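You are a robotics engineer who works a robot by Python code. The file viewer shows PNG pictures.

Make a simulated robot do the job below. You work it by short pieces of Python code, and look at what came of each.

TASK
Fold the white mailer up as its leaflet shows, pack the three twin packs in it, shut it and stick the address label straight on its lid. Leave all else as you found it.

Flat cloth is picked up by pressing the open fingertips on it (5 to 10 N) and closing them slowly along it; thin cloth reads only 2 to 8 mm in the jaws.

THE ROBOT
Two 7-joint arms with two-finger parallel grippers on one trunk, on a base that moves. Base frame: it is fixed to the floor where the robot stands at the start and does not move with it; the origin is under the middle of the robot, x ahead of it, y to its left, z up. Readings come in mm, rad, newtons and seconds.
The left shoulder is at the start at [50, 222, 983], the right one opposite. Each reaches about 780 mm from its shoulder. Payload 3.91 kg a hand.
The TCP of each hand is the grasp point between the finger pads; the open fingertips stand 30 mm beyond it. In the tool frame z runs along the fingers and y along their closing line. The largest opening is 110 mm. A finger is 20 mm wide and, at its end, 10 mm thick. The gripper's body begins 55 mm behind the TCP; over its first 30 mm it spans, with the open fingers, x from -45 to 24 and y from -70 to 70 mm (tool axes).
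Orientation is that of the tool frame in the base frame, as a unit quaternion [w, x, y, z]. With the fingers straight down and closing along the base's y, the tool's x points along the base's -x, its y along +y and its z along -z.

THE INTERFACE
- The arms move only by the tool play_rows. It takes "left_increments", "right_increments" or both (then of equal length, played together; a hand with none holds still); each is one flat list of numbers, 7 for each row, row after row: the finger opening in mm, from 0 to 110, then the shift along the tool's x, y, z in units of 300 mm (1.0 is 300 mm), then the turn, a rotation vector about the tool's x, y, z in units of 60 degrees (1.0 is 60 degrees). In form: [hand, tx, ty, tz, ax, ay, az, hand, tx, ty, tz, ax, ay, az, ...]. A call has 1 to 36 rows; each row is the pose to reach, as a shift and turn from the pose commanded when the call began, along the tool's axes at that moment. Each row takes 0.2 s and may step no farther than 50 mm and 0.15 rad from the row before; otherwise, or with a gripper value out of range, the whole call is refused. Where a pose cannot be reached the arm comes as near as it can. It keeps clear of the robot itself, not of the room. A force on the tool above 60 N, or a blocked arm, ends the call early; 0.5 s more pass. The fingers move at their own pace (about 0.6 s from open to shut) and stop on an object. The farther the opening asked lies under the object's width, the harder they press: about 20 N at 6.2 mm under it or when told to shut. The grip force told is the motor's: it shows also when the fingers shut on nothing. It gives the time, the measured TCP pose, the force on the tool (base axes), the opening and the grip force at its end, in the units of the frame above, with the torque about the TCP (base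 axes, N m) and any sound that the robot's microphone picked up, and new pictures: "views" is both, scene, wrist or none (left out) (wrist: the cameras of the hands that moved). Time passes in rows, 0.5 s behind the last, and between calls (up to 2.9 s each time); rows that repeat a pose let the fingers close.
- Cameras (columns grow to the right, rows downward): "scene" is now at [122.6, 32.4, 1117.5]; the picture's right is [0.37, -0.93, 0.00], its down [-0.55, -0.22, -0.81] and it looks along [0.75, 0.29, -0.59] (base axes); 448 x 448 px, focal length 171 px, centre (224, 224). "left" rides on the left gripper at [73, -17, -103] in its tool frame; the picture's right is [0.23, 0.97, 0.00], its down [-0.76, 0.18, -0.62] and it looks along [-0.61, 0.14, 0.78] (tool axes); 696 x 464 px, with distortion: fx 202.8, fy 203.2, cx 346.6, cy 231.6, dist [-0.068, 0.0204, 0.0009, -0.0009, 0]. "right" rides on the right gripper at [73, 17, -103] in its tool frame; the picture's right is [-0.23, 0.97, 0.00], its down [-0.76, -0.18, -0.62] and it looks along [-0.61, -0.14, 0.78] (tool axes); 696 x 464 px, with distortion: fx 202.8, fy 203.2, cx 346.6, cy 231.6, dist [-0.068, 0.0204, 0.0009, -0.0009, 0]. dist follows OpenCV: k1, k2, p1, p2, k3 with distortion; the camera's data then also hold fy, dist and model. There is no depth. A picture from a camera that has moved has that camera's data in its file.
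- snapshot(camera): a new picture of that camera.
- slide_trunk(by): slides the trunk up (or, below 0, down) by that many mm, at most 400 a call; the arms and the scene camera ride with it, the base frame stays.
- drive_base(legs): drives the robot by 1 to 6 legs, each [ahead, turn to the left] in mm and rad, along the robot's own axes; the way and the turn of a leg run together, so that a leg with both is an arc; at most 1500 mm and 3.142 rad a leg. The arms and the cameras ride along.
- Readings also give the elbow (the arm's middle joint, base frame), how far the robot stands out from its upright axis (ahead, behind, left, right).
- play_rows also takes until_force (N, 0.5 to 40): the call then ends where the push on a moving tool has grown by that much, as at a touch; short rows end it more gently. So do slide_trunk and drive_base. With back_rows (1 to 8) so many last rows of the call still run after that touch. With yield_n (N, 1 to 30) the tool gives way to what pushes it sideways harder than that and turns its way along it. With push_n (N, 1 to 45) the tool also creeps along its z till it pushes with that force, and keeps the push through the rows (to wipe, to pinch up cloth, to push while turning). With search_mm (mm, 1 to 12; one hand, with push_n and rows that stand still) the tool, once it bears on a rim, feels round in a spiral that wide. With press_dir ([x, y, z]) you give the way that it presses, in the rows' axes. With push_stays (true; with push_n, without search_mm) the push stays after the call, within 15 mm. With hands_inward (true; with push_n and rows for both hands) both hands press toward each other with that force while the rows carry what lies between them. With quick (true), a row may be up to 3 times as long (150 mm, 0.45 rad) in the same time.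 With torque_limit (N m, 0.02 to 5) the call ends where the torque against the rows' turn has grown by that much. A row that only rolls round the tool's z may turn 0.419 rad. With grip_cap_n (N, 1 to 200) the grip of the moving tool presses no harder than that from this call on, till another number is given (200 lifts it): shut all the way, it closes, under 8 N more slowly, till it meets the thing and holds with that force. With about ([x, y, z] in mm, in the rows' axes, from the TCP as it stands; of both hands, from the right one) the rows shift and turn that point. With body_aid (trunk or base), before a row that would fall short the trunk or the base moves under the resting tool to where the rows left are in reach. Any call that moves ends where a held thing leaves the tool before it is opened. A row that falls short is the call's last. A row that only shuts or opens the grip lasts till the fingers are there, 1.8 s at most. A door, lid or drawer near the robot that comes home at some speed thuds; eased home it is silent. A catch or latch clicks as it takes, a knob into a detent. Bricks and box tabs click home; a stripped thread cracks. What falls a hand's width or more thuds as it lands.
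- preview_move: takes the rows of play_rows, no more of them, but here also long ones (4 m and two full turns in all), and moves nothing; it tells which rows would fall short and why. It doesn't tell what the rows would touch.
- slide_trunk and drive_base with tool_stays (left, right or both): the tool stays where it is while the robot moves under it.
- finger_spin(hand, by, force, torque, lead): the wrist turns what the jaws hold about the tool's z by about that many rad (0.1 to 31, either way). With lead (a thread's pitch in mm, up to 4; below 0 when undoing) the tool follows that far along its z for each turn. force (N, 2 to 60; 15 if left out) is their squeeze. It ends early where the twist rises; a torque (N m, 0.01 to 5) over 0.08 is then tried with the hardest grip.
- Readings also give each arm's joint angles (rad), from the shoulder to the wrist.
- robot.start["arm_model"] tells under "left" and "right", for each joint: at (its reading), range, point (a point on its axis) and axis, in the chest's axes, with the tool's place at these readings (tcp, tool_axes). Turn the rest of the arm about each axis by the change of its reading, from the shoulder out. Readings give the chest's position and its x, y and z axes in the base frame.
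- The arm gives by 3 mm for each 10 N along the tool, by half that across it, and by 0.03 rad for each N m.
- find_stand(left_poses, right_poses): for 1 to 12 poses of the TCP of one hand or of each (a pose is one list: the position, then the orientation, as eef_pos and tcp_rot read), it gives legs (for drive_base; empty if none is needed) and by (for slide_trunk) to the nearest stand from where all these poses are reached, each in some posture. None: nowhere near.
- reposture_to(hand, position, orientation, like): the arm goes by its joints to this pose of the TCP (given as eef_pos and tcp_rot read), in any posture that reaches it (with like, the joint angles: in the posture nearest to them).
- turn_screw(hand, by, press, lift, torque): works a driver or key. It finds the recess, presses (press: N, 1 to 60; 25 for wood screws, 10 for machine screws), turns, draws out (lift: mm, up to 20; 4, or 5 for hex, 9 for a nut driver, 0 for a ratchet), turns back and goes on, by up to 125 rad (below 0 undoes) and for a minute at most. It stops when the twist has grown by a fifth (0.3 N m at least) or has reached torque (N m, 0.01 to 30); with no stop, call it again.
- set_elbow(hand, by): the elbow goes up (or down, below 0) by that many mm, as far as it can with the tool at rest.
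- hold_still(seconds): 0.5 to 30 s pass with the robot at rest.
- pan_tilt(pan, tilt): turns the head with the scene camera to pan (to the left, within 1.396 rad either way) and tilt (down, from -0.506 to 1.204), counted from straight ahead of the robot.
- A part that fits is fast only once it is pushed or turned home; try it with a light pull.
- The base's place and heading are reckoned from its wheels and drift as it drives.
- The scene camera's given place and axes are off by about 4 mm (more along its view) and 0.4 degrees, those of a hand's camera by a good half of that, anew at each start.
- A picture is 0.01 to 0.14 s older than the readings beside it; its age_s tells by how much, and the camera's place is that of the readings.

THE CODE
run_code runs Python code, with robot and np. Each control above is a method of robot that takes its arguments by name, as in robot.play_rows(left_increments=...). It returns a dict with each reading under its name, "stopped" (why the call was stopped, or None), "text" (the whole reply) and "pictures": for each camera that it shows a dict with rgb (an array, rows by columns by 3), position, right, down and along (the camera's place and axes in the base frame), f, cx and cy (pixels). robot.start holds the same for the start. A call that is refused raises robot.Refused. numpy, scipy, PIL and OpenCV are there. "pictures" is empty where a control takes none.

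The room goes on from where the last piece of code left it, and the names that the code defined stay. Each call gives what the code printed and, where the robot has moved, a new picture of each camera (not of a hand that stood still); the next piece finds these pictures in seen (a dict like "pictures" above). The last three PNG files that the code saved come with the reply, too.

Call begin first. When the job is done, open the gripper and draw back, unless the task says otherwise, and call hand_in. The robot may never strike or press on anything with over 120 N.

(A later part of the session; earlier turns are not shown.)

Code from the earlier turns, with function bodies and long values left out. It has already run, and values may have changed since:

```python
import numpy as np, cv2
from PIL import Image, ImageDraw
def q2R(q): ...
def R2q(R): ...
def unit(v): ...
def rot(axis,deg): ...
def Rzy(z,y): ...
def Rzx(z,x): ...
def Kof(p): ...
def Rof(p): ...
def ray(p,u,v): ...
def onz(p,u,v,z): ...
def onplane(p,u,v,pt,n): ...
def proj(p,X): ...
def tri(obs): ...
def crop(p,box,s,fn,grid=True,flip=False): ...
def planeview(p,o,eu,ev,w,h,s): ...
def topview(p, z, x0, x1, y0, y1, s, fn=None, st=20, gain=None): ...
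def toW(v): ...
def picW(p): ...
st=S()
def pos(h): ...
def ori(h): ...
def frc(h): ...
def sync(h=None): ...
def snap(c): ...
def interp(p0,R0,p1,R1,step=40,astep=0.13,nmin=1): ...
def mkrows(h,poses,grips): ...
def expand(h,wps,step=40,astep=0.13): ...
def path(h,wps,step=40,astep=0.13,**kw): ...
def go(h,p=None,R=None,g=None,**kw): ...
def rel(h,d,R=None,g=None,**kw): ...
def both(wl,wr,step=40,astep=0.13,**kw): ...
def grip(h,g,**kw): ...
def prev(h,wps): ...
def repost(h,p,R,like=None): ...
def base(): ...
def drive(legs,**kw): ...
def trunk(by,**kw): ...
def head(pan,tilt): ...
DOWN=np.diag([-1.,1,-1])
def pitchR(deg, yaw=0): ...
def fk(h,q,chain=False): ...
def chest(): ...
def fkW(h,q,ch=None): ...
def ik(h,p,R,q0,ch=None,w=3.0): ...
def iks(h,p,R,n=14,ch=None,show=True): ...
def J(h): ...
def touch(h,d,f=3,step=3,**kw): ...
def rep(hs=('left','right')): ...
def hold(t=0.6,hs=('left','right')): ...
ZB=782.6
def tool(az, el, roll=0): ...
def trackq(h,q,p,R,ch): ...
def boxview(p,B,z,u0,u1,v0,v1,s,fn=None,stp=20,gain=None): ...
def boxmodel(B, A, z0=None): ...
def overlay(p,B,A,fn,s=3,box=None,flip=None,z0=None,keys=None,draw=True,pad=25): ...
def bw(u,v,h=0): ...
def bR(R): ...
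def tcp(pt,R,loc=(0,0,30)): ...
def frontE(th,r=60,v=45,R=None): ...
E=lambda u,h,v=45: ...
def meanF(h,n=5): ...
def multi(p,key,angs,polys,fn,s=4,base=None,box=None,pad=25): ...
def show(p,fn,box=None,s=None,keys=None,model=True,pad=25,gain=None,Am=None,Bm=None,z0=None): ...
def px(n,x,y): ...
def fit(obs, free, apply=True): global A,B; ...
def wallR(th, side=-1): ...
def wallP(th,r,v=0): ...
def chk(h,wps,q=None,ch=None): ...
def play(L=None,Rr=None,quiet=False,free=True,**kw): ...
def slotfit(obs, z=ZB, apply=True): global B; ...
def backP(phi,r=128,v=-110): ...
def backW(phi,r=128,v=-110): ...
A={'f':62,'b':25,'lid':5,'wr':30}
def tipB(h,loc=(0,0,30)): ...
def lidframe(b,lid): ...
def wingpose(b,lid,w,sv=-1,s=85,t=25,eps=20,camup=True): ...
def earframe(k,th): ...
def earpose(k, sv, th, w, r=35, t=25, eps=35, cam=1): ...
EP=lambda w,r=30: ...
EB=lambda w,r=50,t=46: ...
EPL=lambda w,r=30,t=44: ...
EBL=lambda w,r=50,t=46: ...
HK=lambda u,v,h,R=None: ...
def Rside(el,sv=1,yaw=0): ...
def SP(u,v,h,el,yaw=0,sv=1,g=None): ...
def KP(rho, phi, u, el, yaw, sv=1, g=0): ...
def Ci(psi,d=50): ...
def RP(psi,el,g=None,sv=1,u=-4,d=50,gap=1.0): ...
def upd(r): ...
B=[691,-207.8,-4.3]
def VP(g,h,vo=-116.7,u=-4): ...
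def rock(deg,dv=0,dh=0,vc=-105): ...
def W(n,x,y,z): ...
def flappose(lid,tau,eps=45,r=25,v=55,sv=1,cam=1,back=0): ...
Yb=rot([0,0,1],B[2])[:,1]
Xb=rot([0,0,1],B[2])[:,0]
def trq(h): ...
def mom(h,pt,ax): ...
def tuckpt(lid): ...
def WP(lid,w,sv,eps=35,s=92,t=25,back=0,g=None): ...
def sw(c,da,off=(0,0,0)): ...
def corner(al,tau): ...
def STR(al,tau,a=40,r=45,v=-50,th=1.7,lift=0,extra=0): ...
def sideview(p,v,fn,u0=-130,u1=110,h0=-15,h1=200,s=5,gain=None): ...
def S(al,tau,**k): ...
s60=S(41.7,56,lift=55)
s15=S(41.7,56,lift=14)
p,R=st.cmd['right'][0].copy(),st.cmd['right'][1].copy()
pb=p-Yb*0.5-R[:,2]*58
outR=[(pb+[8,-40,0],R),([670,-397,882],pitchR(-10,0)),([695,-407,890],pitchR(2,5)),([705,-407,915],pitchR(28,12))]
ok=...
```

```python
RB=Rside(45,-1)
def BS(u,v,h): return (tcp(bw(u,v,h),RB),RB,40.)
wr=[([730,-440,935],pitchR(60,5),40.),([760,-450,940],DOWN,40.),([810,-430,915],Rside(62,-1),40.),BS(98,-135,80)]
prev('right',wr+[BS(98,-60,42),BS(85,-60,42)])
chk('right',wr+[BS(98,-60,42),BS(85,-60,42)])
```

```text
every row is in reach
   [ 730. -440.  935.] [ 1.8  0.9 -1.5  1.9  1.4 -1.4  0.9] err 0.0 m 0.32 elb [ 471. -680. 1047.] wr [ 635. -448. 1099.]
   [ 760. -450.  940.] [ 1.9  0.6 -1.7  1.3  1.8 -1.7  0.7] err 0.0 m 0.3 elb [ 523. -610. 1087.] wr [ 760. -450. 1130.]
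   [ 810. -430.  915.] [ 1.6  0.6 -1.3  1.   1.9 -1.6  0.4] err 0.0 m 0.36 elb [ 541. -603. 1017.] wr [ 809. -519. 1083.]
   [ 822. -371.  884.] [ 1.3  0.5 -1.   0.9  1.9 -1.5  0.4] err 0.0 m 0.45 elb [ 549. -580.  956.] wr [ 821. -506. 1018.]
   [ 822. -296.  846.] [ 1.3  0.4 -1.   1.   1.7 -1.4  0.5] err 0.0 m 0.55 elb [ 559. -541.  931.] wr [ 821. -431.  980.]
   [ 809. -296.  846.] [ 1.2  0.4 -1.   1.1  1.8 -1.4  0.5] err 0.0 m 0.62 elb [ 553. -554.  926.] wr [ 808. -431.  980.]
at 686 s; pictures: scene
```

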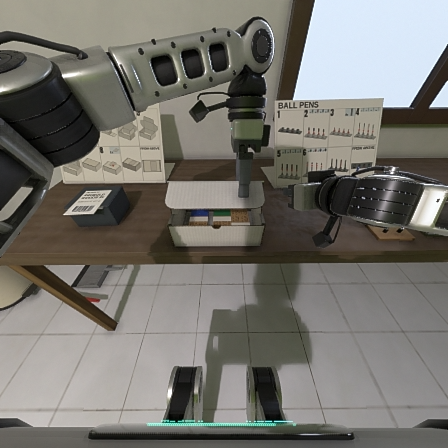

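```python
ok=path('right',wr,step=20,astep=0.1)
if ok: ok=path('right',[BS(98,-60,42)],step=8)
hold(0.6)
snap('right');snap('left')
show(st.pics['right'],'r.png',model=True)
show(st.pics['left'],'l.png',model=True,box=(150,40,560,330))
```

```text
R p [ 825.4 -372.   882.9] z [-0.    0.71 -0.7 ] y [0.   0.7  0.71] F [0.  0.  0.6] w 40.4 g 0.0 q [ 1.5  0.5 -1.2  0.9  2.1 -1.4  0.4]
R p [ 822.6 -294.8  845. ] z [ 0.01  0.71 -0.71] y [-0.    0.71  0.71] F [ 0.4 -1.   0.3] w 40.4 g 0.0 q [ 1.4  0.4 -1.3  1.   2.  -1.3  0.4]
L p [ 690.6 -273.   967.4] z [-0.2   0.   -0.98] y [ 0.98 -0.   -0.2 ] F [0.4 0.1 1.7] w 73.9 g 0.2 q [ 1.9 -0.  -1.6  1.   2.  -1.8 -0.5]
R p [ 822.6 -295.   845. ] z [ 0.    0.71 -0.7 ] y [-0.    0.7   0.71] F [-0.1 -0.8 -0.3] w 40.4 g 0.1 q [ 1.4  0.4 -1.3  1.   2.  -1.3  0.4]
at 694 s; pictures: scene, right, r.png, l.png
```

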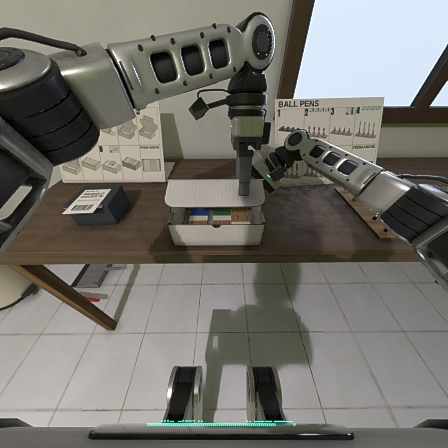

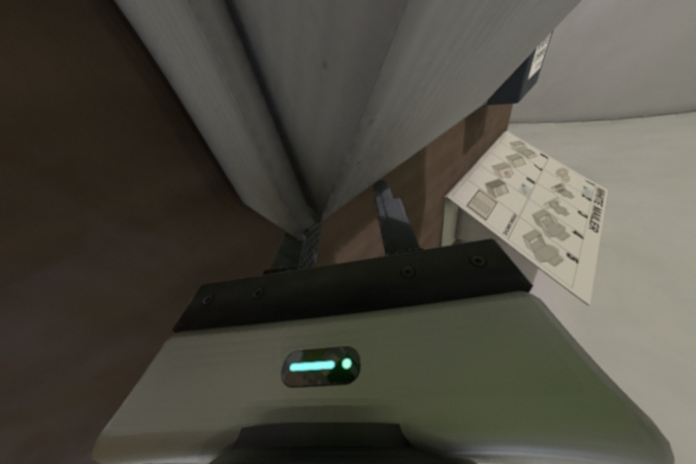

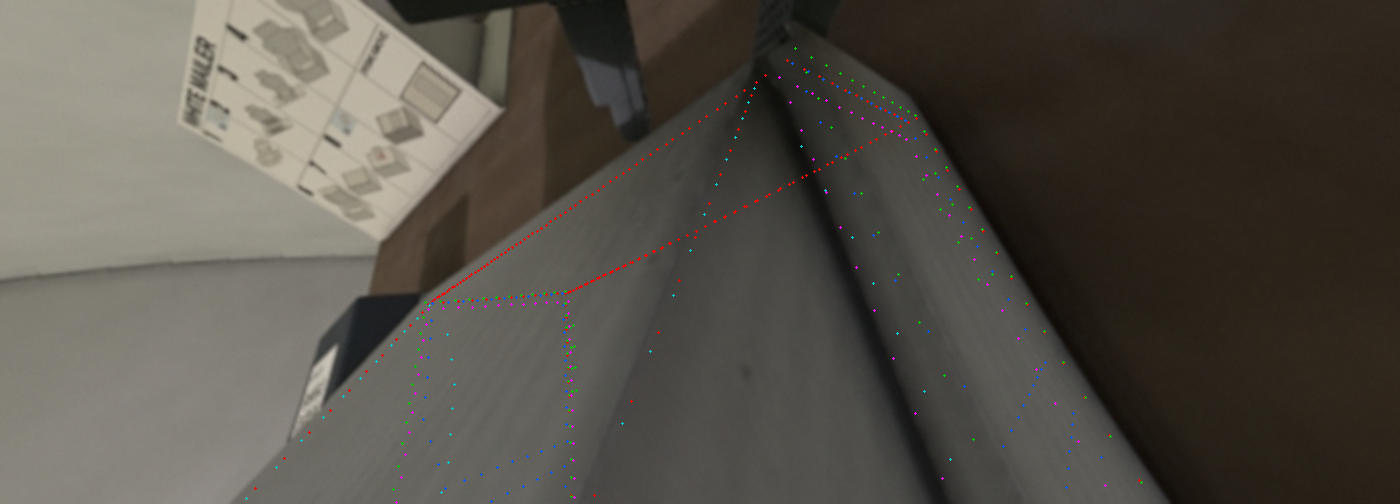

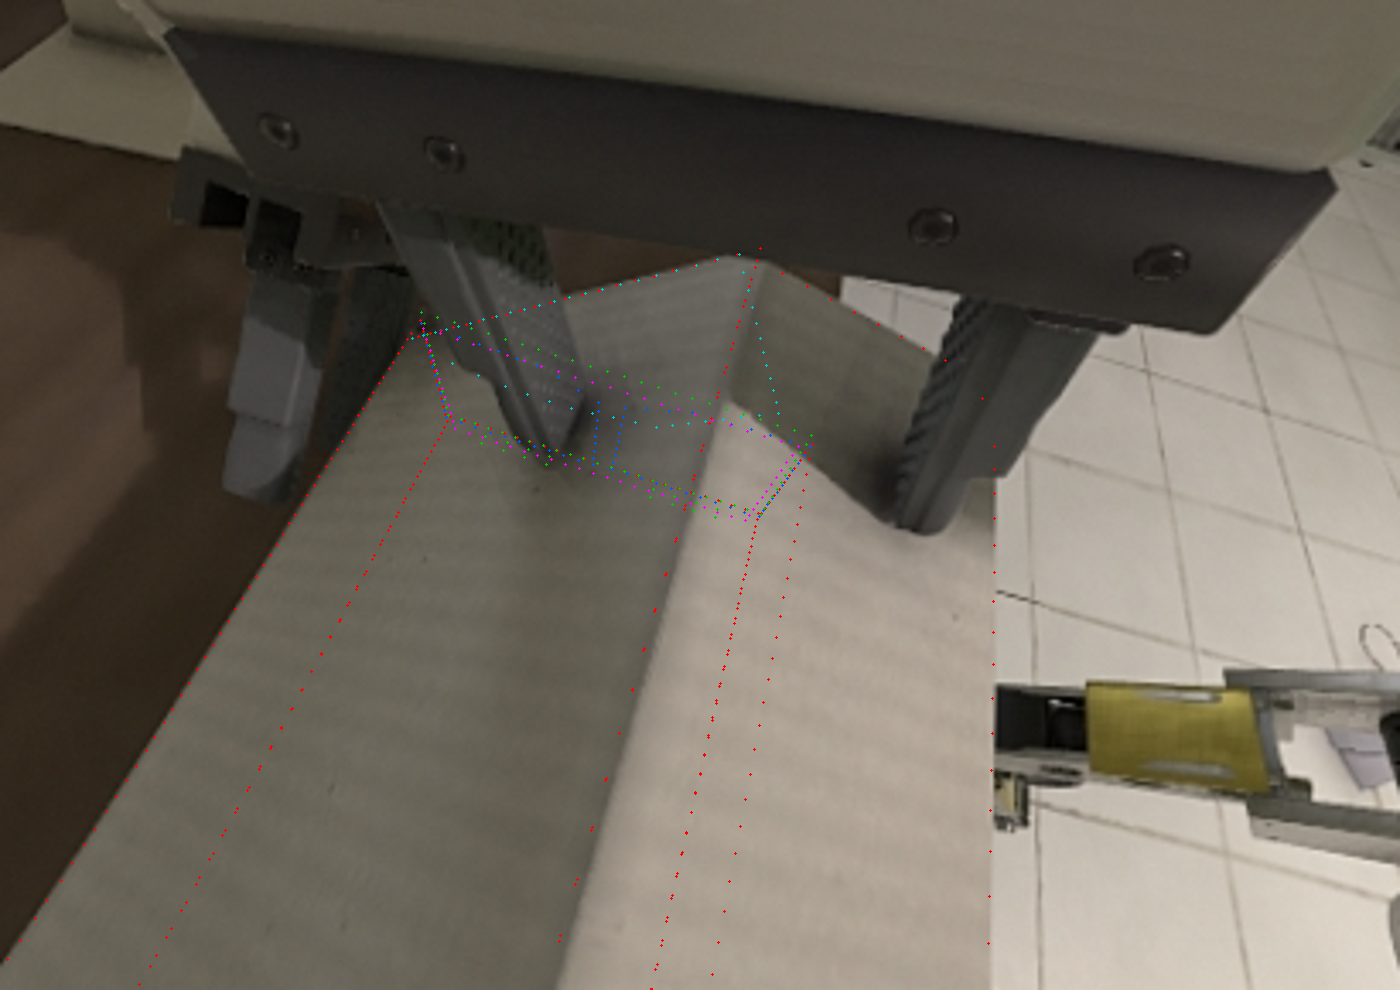

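```python
path('right',[BS(85,-60,42)],step=3,free=False)
seq=[(41,62),(40.3,69),(39.5,76),(38.7,83),(38,90),(37,96),(36,101),(35,105)]
for i in range(0,8,2):
    ok=path('left',[S(a,t) for a,t in seq[i:i+2]],step=3,astep=0.03,free=False)
    print(seq[i+1],ok,'g',round(S(*seq[i+1])[2],1),'FR',frc('right').round(1))
    A.update(lid=90-seq[i+1][0],t=seq[i+1][1])
    if not ok: break
snap('left');snap('scene')
show(st.pics['left'],'l.png',model=True,box=(150,0,560,330))
show(st.pics['scene'],'s.png',model=True)
```

```text
R p [ 809.2 -296.9  845.4] z [ 0.    0.71 -0.71] y [-0.    0.71  0.71] F [ 1.2 -0.4  1.8] w 40.3 g 0.1 q [ 1.4  0.5 -1.3  1.1  2.  -1.3  0.5]
L p [ 685.2 -270.6  958.6] z [-0.06 -0.   -1.  ] y [ 1.   -0.01 -0.06] F [-1.6  0.5  1.1] w 69.9 g 0.4 q [ 1.9  0.  -1.6  1.2  2.  -1.7 -0.4]
(40.3, 69) True g 69.6 FR [1.  0.9 0.1]
L p [ 680.8 -271.4  951.5] z [ 0.11 -0.   -0.99] y [ 0.99 -0.01  0.11] F [-2.3  1.   2.1] w 63.8 g 1.0 q [ 2.   0.1 -1.6  1.4  1.9 -1.6 -0.3]
(38.7, 83) True g 63.8 FR [1.1 0.3 0.6]
L p [ 677.6 -273.   943.7] z [ 0.26 -0.   -0.97] y [ 0.97 -0.01  0.26] F [-4.1  0.1  2.3] w 58.2 g 0.9 q [ 2.   0.1 -1.7  1.5  1.7 -1.5 -0.2]
(37, 96) True g 57.6 FR [ 1.5 -1.3  0.8]
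L p [ 674.5 -272.   940. ] z [ 0.38 -0.01 -0.93] y [ 0.93 -0.01  0.38] F [-2.8 -0.6  2.2] w 53.7 g 1.5 q [ 2.   0.1 -1.7  1.7  1.6 -1.4 -0.1]
(35, 105) True g 52.8 FR [ 1.4 -0.3  1.6]
at 702 s; pictures: scene, right, left, l.png, s.png
```

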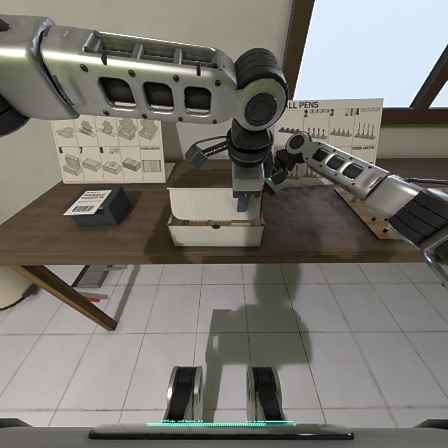

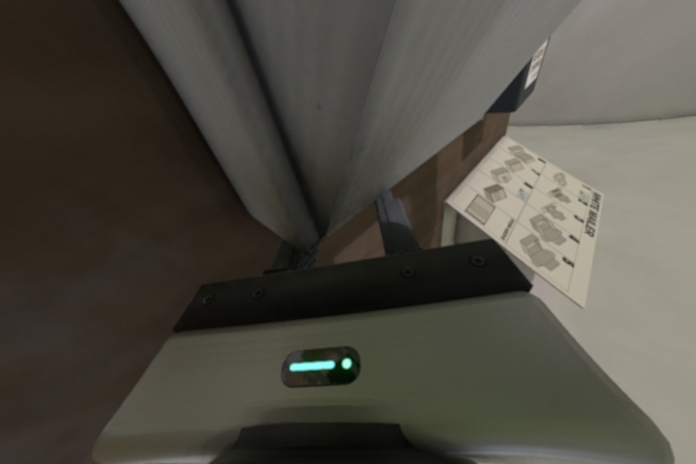

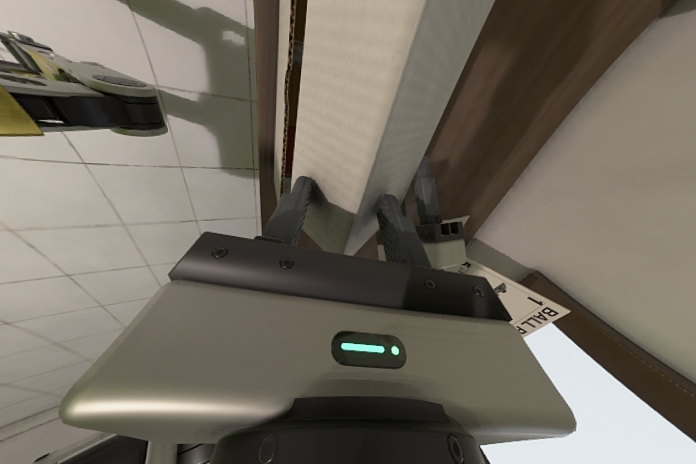

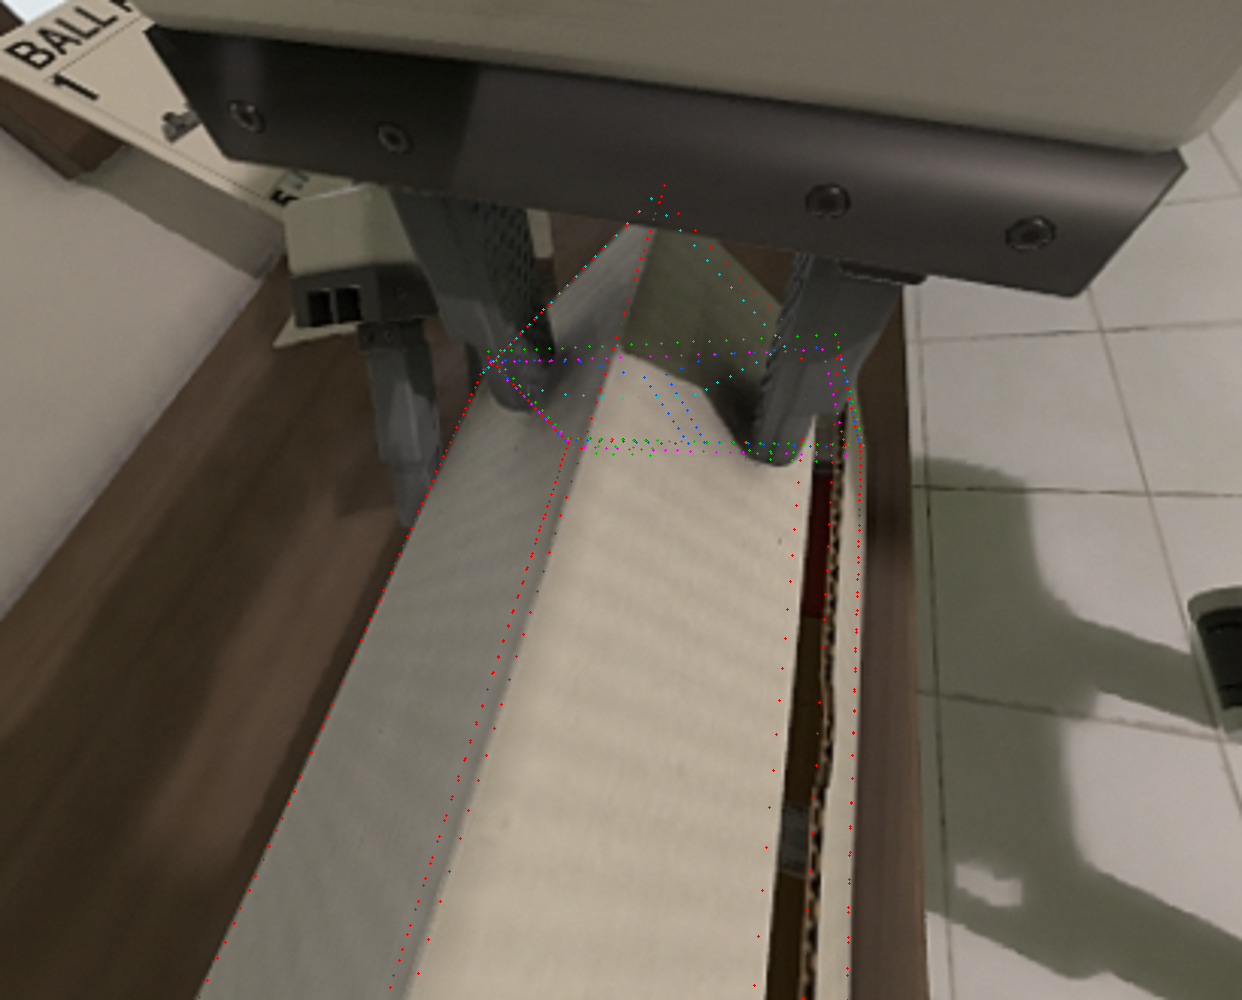

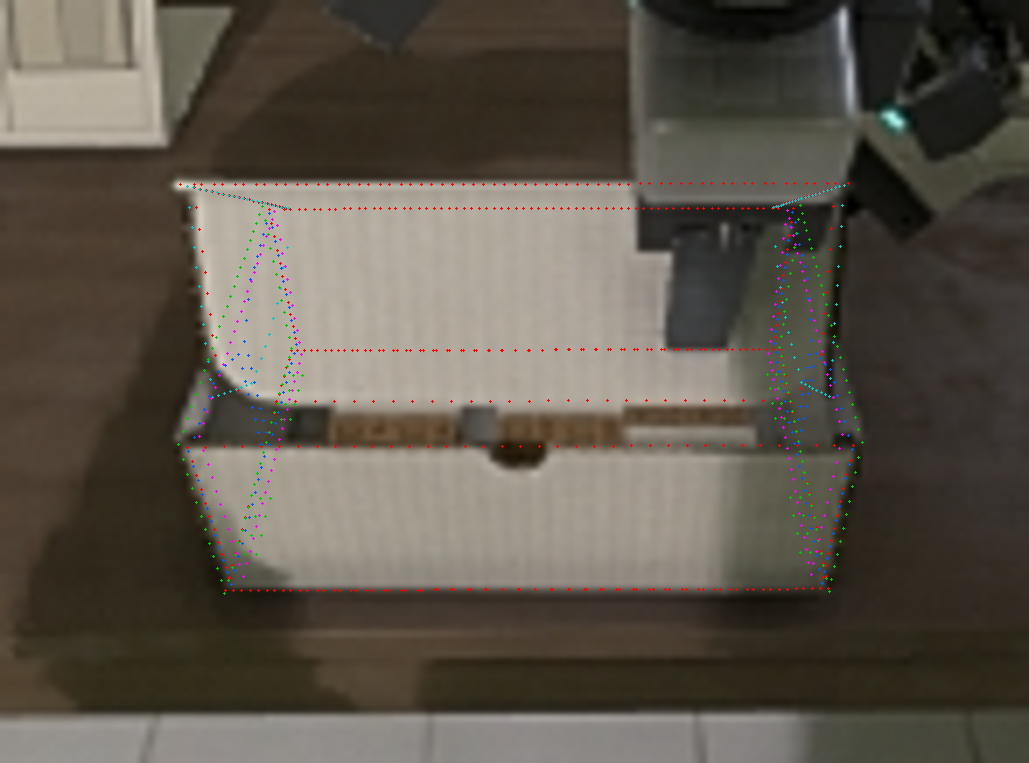

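```python
ok=path('left',[S(33,106),S(31,106.5)],step=2,astep=0.02,free=False)
A.update(lid=59,t=106.5)
hold(0.6)
snap('left');snap('scene')
show(st.pics['left'],'l.png',model=False,box=(220,0,420,260))
boxview(st.pics['left'],B,ZB+77,-90,-50,-110,110,6,'t.png')
show(st.pics['scene'],'s.png',model=True)
```

```text
L p [ 669.8 -271.6  928.7] z [ 0.46 -0.   -0.89] y [ 0.89 -0.01  0.46] F [-1.6  0.7  2.1] w 54.5 g 2.8 q [ 2.   0.1 -1.7  1.7  1.5 -1.4  0. ]
L p [ 670.  -271.6  929.1] z [ 0.46 -0.   -0.89] y [ 0.89 -0.01  0.46] F [-1.1  0.6  0.9] w 51.3 g 2.4 q [ 2.   0.1 -1.7  1.7  1.5 -1.4  0. ]
R p [ 810.4 -295.8  845.4] z [ 0.01  0.71 -0.71] y [-0.    0.71  0.71] F [ 0.9  0.1 -0.5] w 40.7 g 0.0 q [ 1.4  0.5 -1.3  1.1  2.  -1.3  0.5]
at 705 s; pictures: scene, left, l.png, t.png, s.png
```

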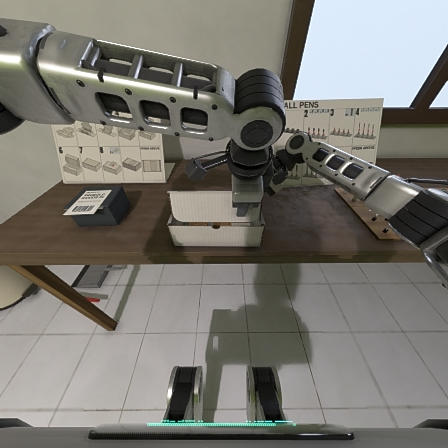

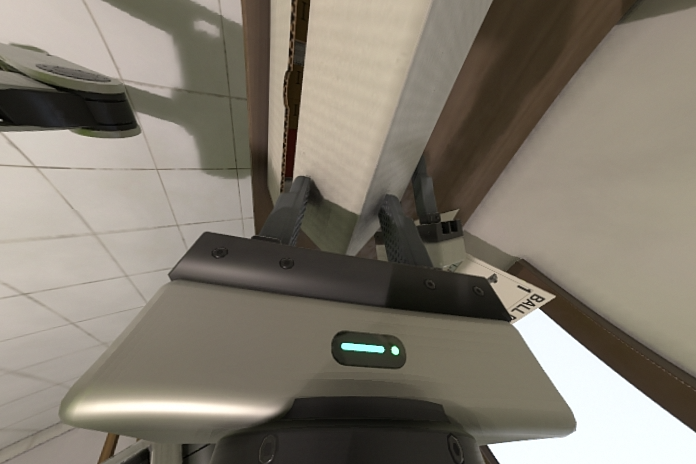

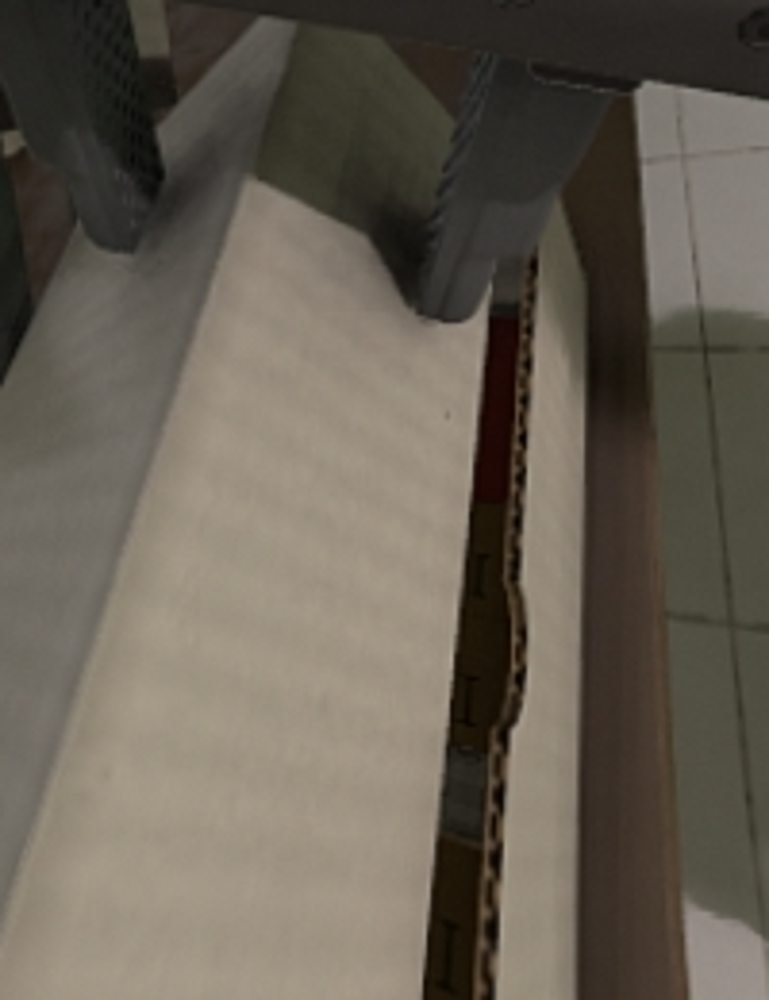

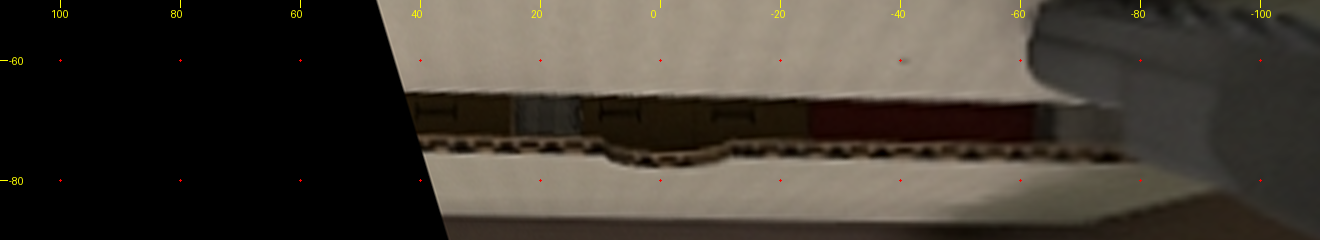

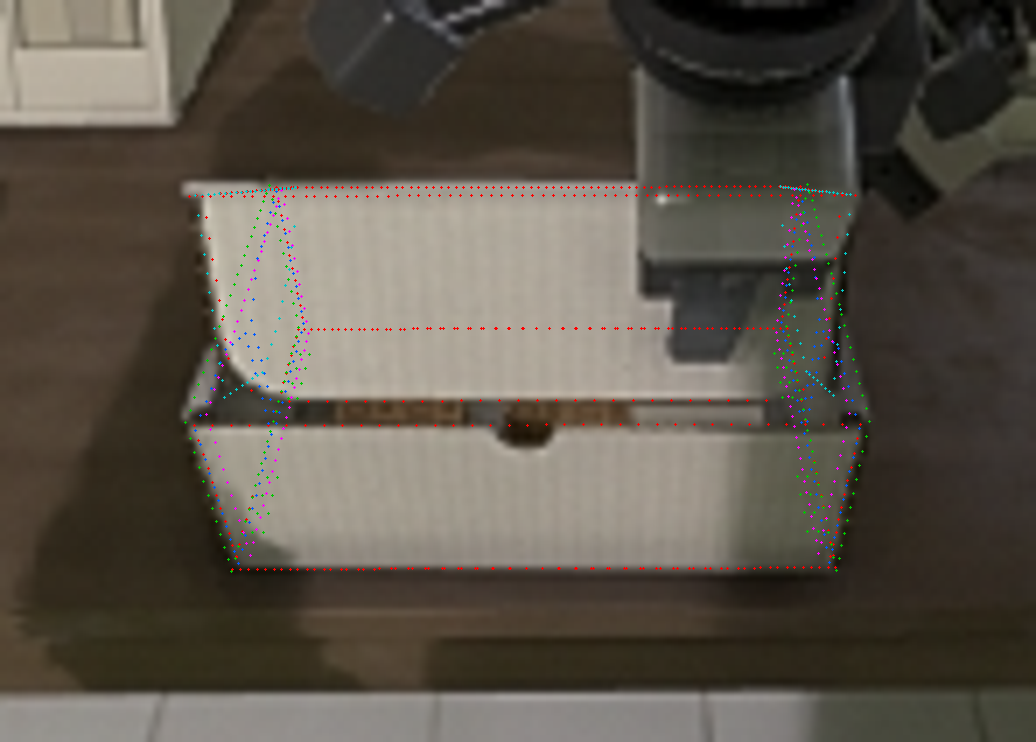

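```python
g0=st.cmd['left'][2]; print(g0)
ok=path('left',[S(a,106.5)[:2] for a in (29,27,25,23.5)],step=2,astep=0.02,free=False)
A.update(lid=66.5)
hold(0.6)
snap('left');snap('scene')
show(st.pics['left'],'l.png',model=False,box=(220,0,420,260))
show(st.pics['scene'],'s.png',model=True)
```

```text
Traceback (most recent call last):
  File "code126", line 1, in <module>
    g0=st.cmd['left'][2]; print(g0)
       ~~~~~~~~~~~~~~^^^
IndexError: tuple index out of range
at 705 s; pictures: none, as the robot has not moved
```

```python
g0=S(31,106.5)[2]
ok=path('left',[S(a,106.5)[:2]+(g0,) for a in (29,27,25,23.5)],step=2,astep=0.02,free=False)
A.update(lid=66.5)
hold(0.6)
snap('left');snap('scene')
show(st.pics['left'],'l.png',model=False,box=(220,0,420,260))
show(st.pics['scene'],'s.png',model=True)
```

```text
L p [ 663.  -271.1  910.7] z [ 0.57 -0.   -0.82] y [ 0.82 -0.01  0.57] F [-0.1  0.4  1.3] w 51.1 g 2.1 q [ 2.   0.1 -1.8  1.9  1.4 -1.4  0.2]
L p [ 663.4 -270.9  910.4] z [ 0.57 -0.01 -0.82] y [ 0.82 -0.    0.57] F [-2.4  0.6  0.4] w 55.8 g 1.4 q [ 2.   0.1 -1.8  1.9  1.4 -1.4  0.2]
R p [ 810.4 -295.8  845.4] z [ 0.    0.71 -0.71] y [-0.    0.71  0.71] F [ 0.8 -0.2 -0.7] w 40.7 g 0.4 q [ 1.4  0.5 -1.3  1.1  2.  -1.3  0.5]
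at 709 s; pictures: scene, left, l.png, s.png
```

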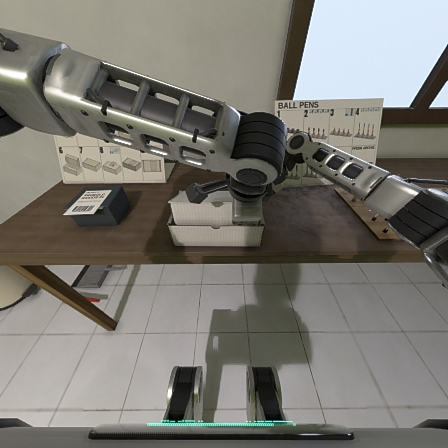

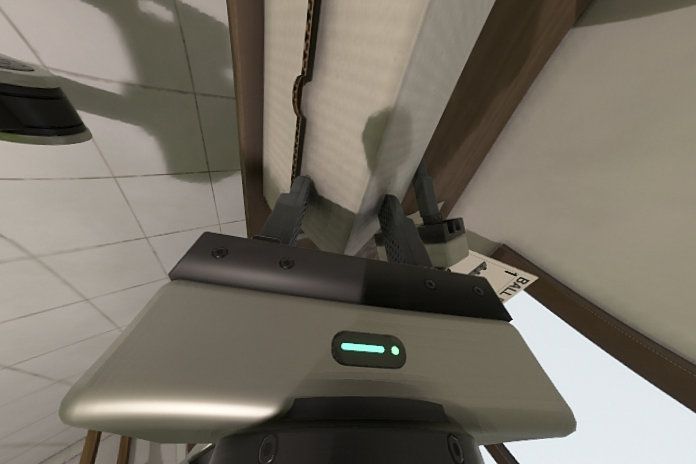

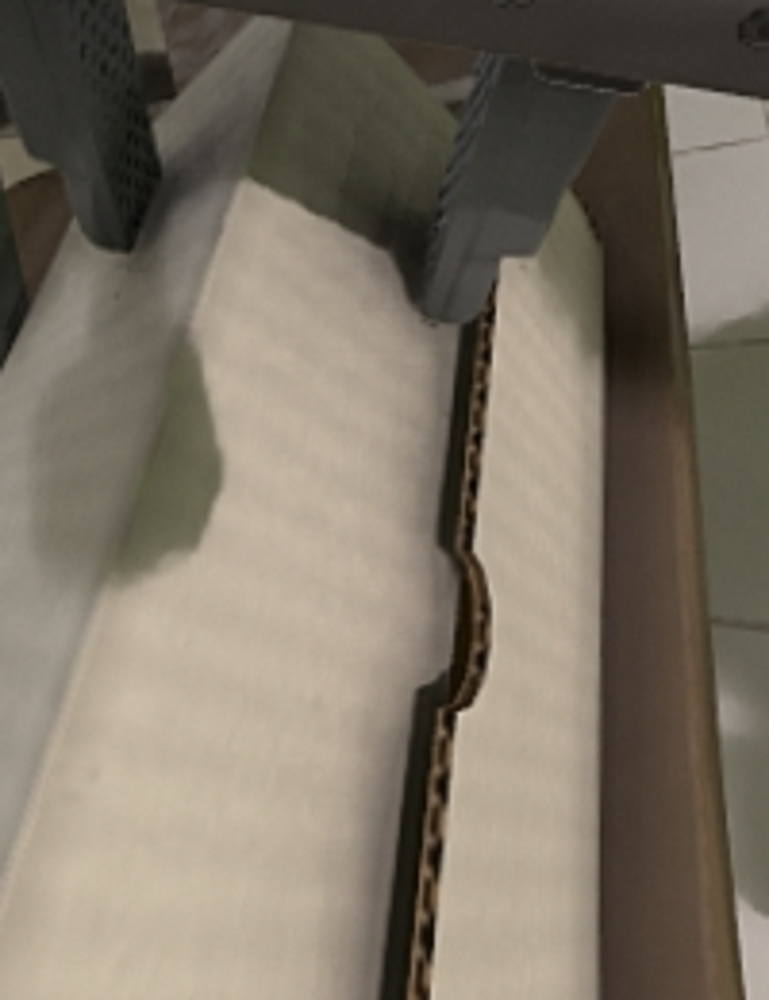

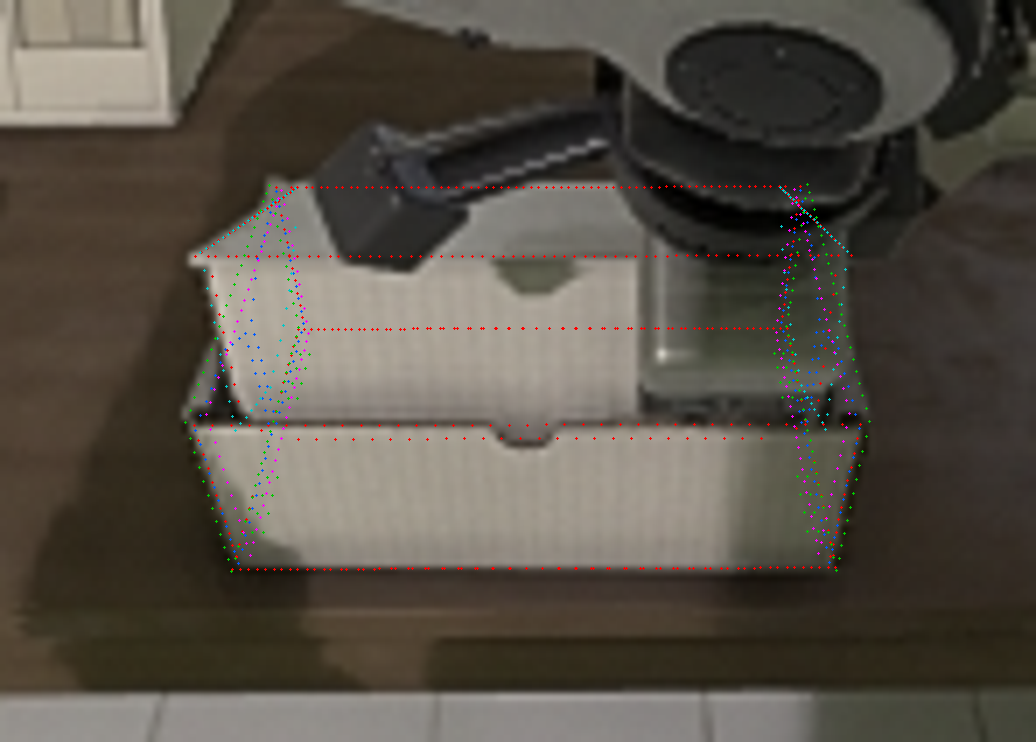

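```python
def LP(al,tilt,g,a=38,v=-58,dz=0):
    k,d,n,fd,fn=corner(al,100); P1=k-d*a+n*1.7+Yb*v+np.array([0,0,dz]); t=np.radians(tilt)
    y=Xb*np.cos(t)+np.array([0,0,np.sin(t)]); R=np.column_stack([Yb,y,np.cross(Yb,y)])
    return (tcp(P1-y*g/2,R),R,float(g))
ok=path('left',[LP(23.5,26,57),LP(23.3,17,63),LP(23,14,72),LP(23,12,80)],step=3,astep=0.04,free=False)
hold(0.6)
for al in (17,11,6,3):
    ok=path('left',[LP(al+1.5,12,80),LP(al,12,80)],step=2.5,astep=0.04,free=False)
    A.update(lid=90-al,t=88+al*0.6)
    print(al,ok,frc('right').round(1))
    if not ok or frc('left')[2]>8: break
snap('left');snap('scene');snap('right')
show(st.pics['left'],'l.png',model=False,box=(180,0,500,280))
show(st.pics['scene'],'s.png',model=True)
```

```text
L p [ 656.1 -273.3  921. ] z [ 0.21 -0.   -0.98] y [ 0.98 -0.01  0.21] F [0.8 0.7 1.5] w 80.1 g 0.2 q [ 2.   0.1 -1.7  1.6  1.7 -1.5 -0.1]
L p [ 656.1 -273.3  920.8] z [ 0.21 -0.   -0.98] y [ 0.98 -0.01  0.21] F [ 0.8 -0.4  2.7] w 80.0 g 0.5 q [ 2.   0.1 -1.7  1.6  1.7 -1.5 -0.1]
R p [ 810.3 -295.8  845.3] z [ 0.01  0.71 -0.71] y [-0.    0.71  0.71] F [ 0.5 -0.7  0.1] w 40.6 g 0.0 q [ 1.4  0.5 -1.3  1.1  2.  -1.3  0.5]
L p [ 652.  -271.7  911.8] z [ 0.21 -0.   -0.98] y [ 0.98 -0.01  0.21] F [0.7 0.3 2.7] w 80.0 g 0.8 q [ 1.9  0.1 -1.7  1.6  1.7 -1.5 -0.1]
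17 True [0.  0.4 0.1]
L p [ 648.3 -273.3  901.1] z [ 0.21 -0.   -0.98] y [ 0.98 -0.01  0.21] F [-0.7  0.2  2. ] w 79.7 g 0.1 q [ 1.9  0.1 -1.7  1.7  1.7 -1.5 -0.1]
11 True [ 0.9 -0.2 -1.3]
L p [ 648.1 -272.3  890.8] z [ 0.21 -0.   -0.98] y [ 0.98 -0.01  0.21] F [-0.5 -0.2  2.4] w 79.8 g 0.4 q [ 1.9  0.1 -1.7  1.7  1.7 -1.4 -0.1]
6 True [0.2 0.4 0.4]
L p [ 646.1 -272.3  887.6] z [ 0.21 -0.   -0.98] y [ 0.98 -0.01  0.21] F [-0.1 -0.5  2.3] w 79.8 g 0.5 q [ 1.9  0.1 -1.7  1.7  1.7 -1.4 -0. ]
3 True [-0.4  0.3  1.2]
at 717 s; pictures: scene, left, l.png, s.png
```

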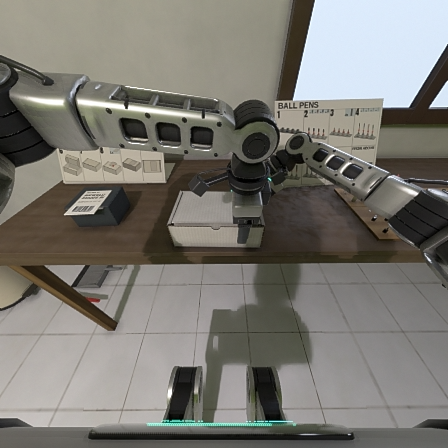

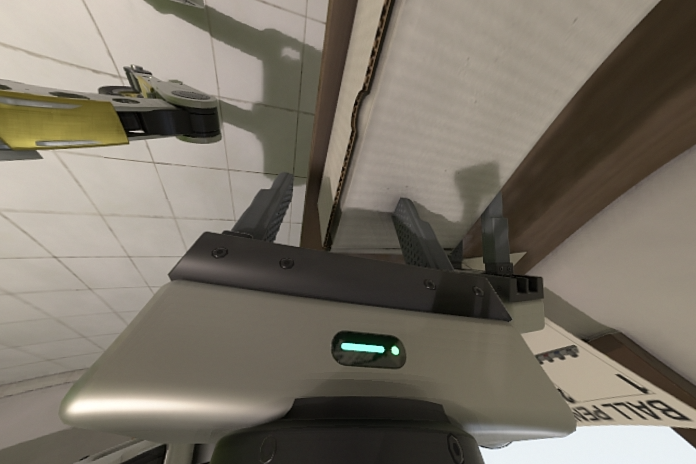

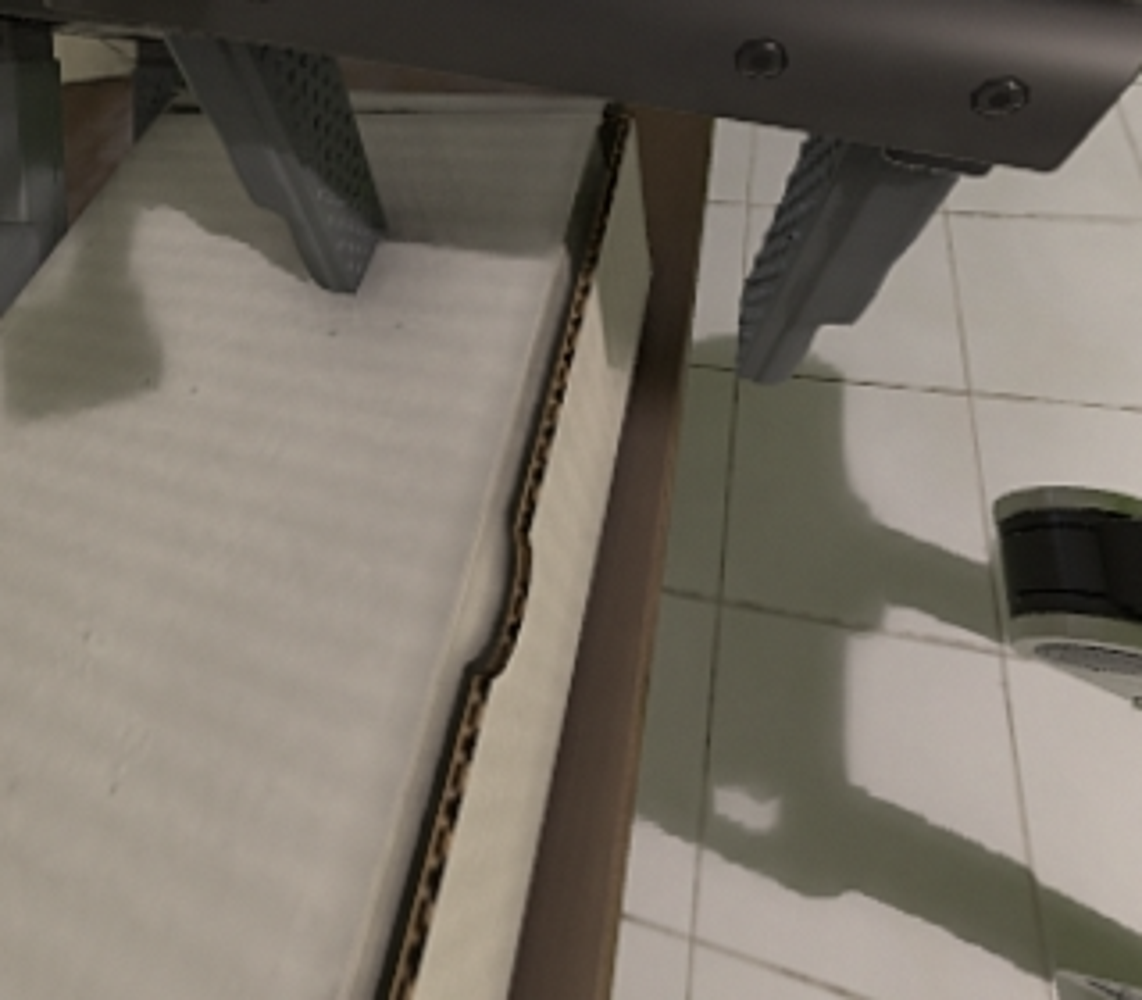

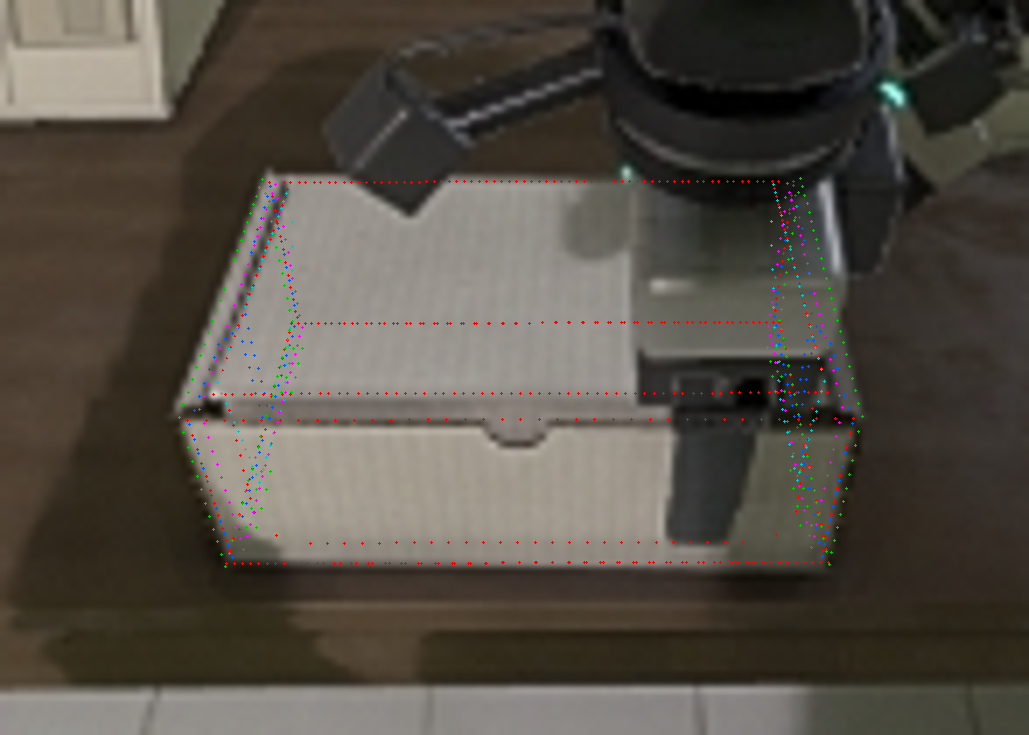

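```python
for al in (1.5,0.3,-0.8,-1.9,-3,-4):
    ok=path('left',[LP(al,12,80)],step=1.2,astep=0.04,free=False)
    print(al,ok,tipB('left',(0,40,30)).round(1),frc('right').round(1))
    if not ok or frc('left')[2]>7.5: break
hold(1.0)
A.update(lid=90,t=89)
snap('left');snap('scene')
show(st.pics['left'],'l.png',model=False,box=(180,0,500,280))
show(st.pics['scene'],'s.png',model=True)
```

```text
L p [ 647.1 -271.1  884.7] z [ 0.21 -0.   -0.98] y [ 0.98 -0.01  0.21] F [-0.6 -1.   1.4] w 79.4 g 0.1 q [ 1.9  0.1 -1.7  1.7  1.7 -1.4 -0. ]
1.5 True [-31.7 -57.3  81.2] [-0.1 -0.5  0.5]
L p [ 647.6 -271.8  881.6] z [ 0.21 -0.   -0.98] y [ 0.98 -0.01  0.21] F [-1.3 -0.9  1.4] w 79.6 g 0.1 q [ 1.9  0.1 -1.7  1.7  1.7 -1.4 -0. ]
0.3 True [-31.1 -58.   78.2] [0.  0.  0.9]
L p [ 646.3 -272.   880. ] z [ 0.21 -0.   -0.98] y [ 0.98 -0.01  0.21] F [-0.7  0.5  2.2] w 79.6 g 0.3 q [ 1.9  0.1 -1.7  1.7  1.7 -1.4 -0. ]
-0.8 True [-32.5 -58.2  76.6] [-0.6 -0.6 -0.7]
L p [ 647.2 -271.9  878.5] z [ 0.21 -0.   -0.98] y [ 0.98 -0.01  0.21] F [-0.6  0.5  4.5] w 79.6 g 0.5 q [ 1.9  0.1 -1.7  1.7  1.7 -1.4 -0. ]
-1.9 True [-31.5 -57.9  75.2] [ 0.3  0.  -0.3]
L p [ 647.5 -272.2  878.2] z [ 0.22 -0.   -0.98] y [ 0.98 -0.01  0.22] F [-3.5  2.6  6.4] w 79.3 g 0.2 q [ 1.9  0.1 -1.7  1.7  1.7 -1.4 -0. ]
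-3 True [-31.2 -58.1  74.9] [ 0.2 -0.1  0.7]
L p [ 646.  -272.5  877.8] z [ 0.22 -0.   -0.98] y [ 0.98 -0.    0.22] F [-2.5  1.5 10. ] w 79.9 g 0.2 q [ 1.9  0.1 -1.7  1.7  1.7 -1.4 -0. ]
-4 True [-32.5 -58.3  74.8] [-0.1  0.6  0. ]
L p [ 646.  -272.5  877.7] z [ 0.22 -0.   -0.98] y [ 0.98 -0.    0.22] F [-1.8  1.6  9.4] w 79.9 g 0.1 q [ 1.9  0.1 -1.7  1.7  1.7 -1.4 -0. ]
R p [ 809.5 -295.9  846.5] z [ 0.01  0.71 -0.71] y [-0.    0.71  0.71] F [-1.3 -0.2 -0.6] w 40.6 g 0.2 q [ 1.4  0.5 -1.3  1.1  2.  -1.3  0.5]
at 722 s; pictures: scene, left, l.png, s.png
```

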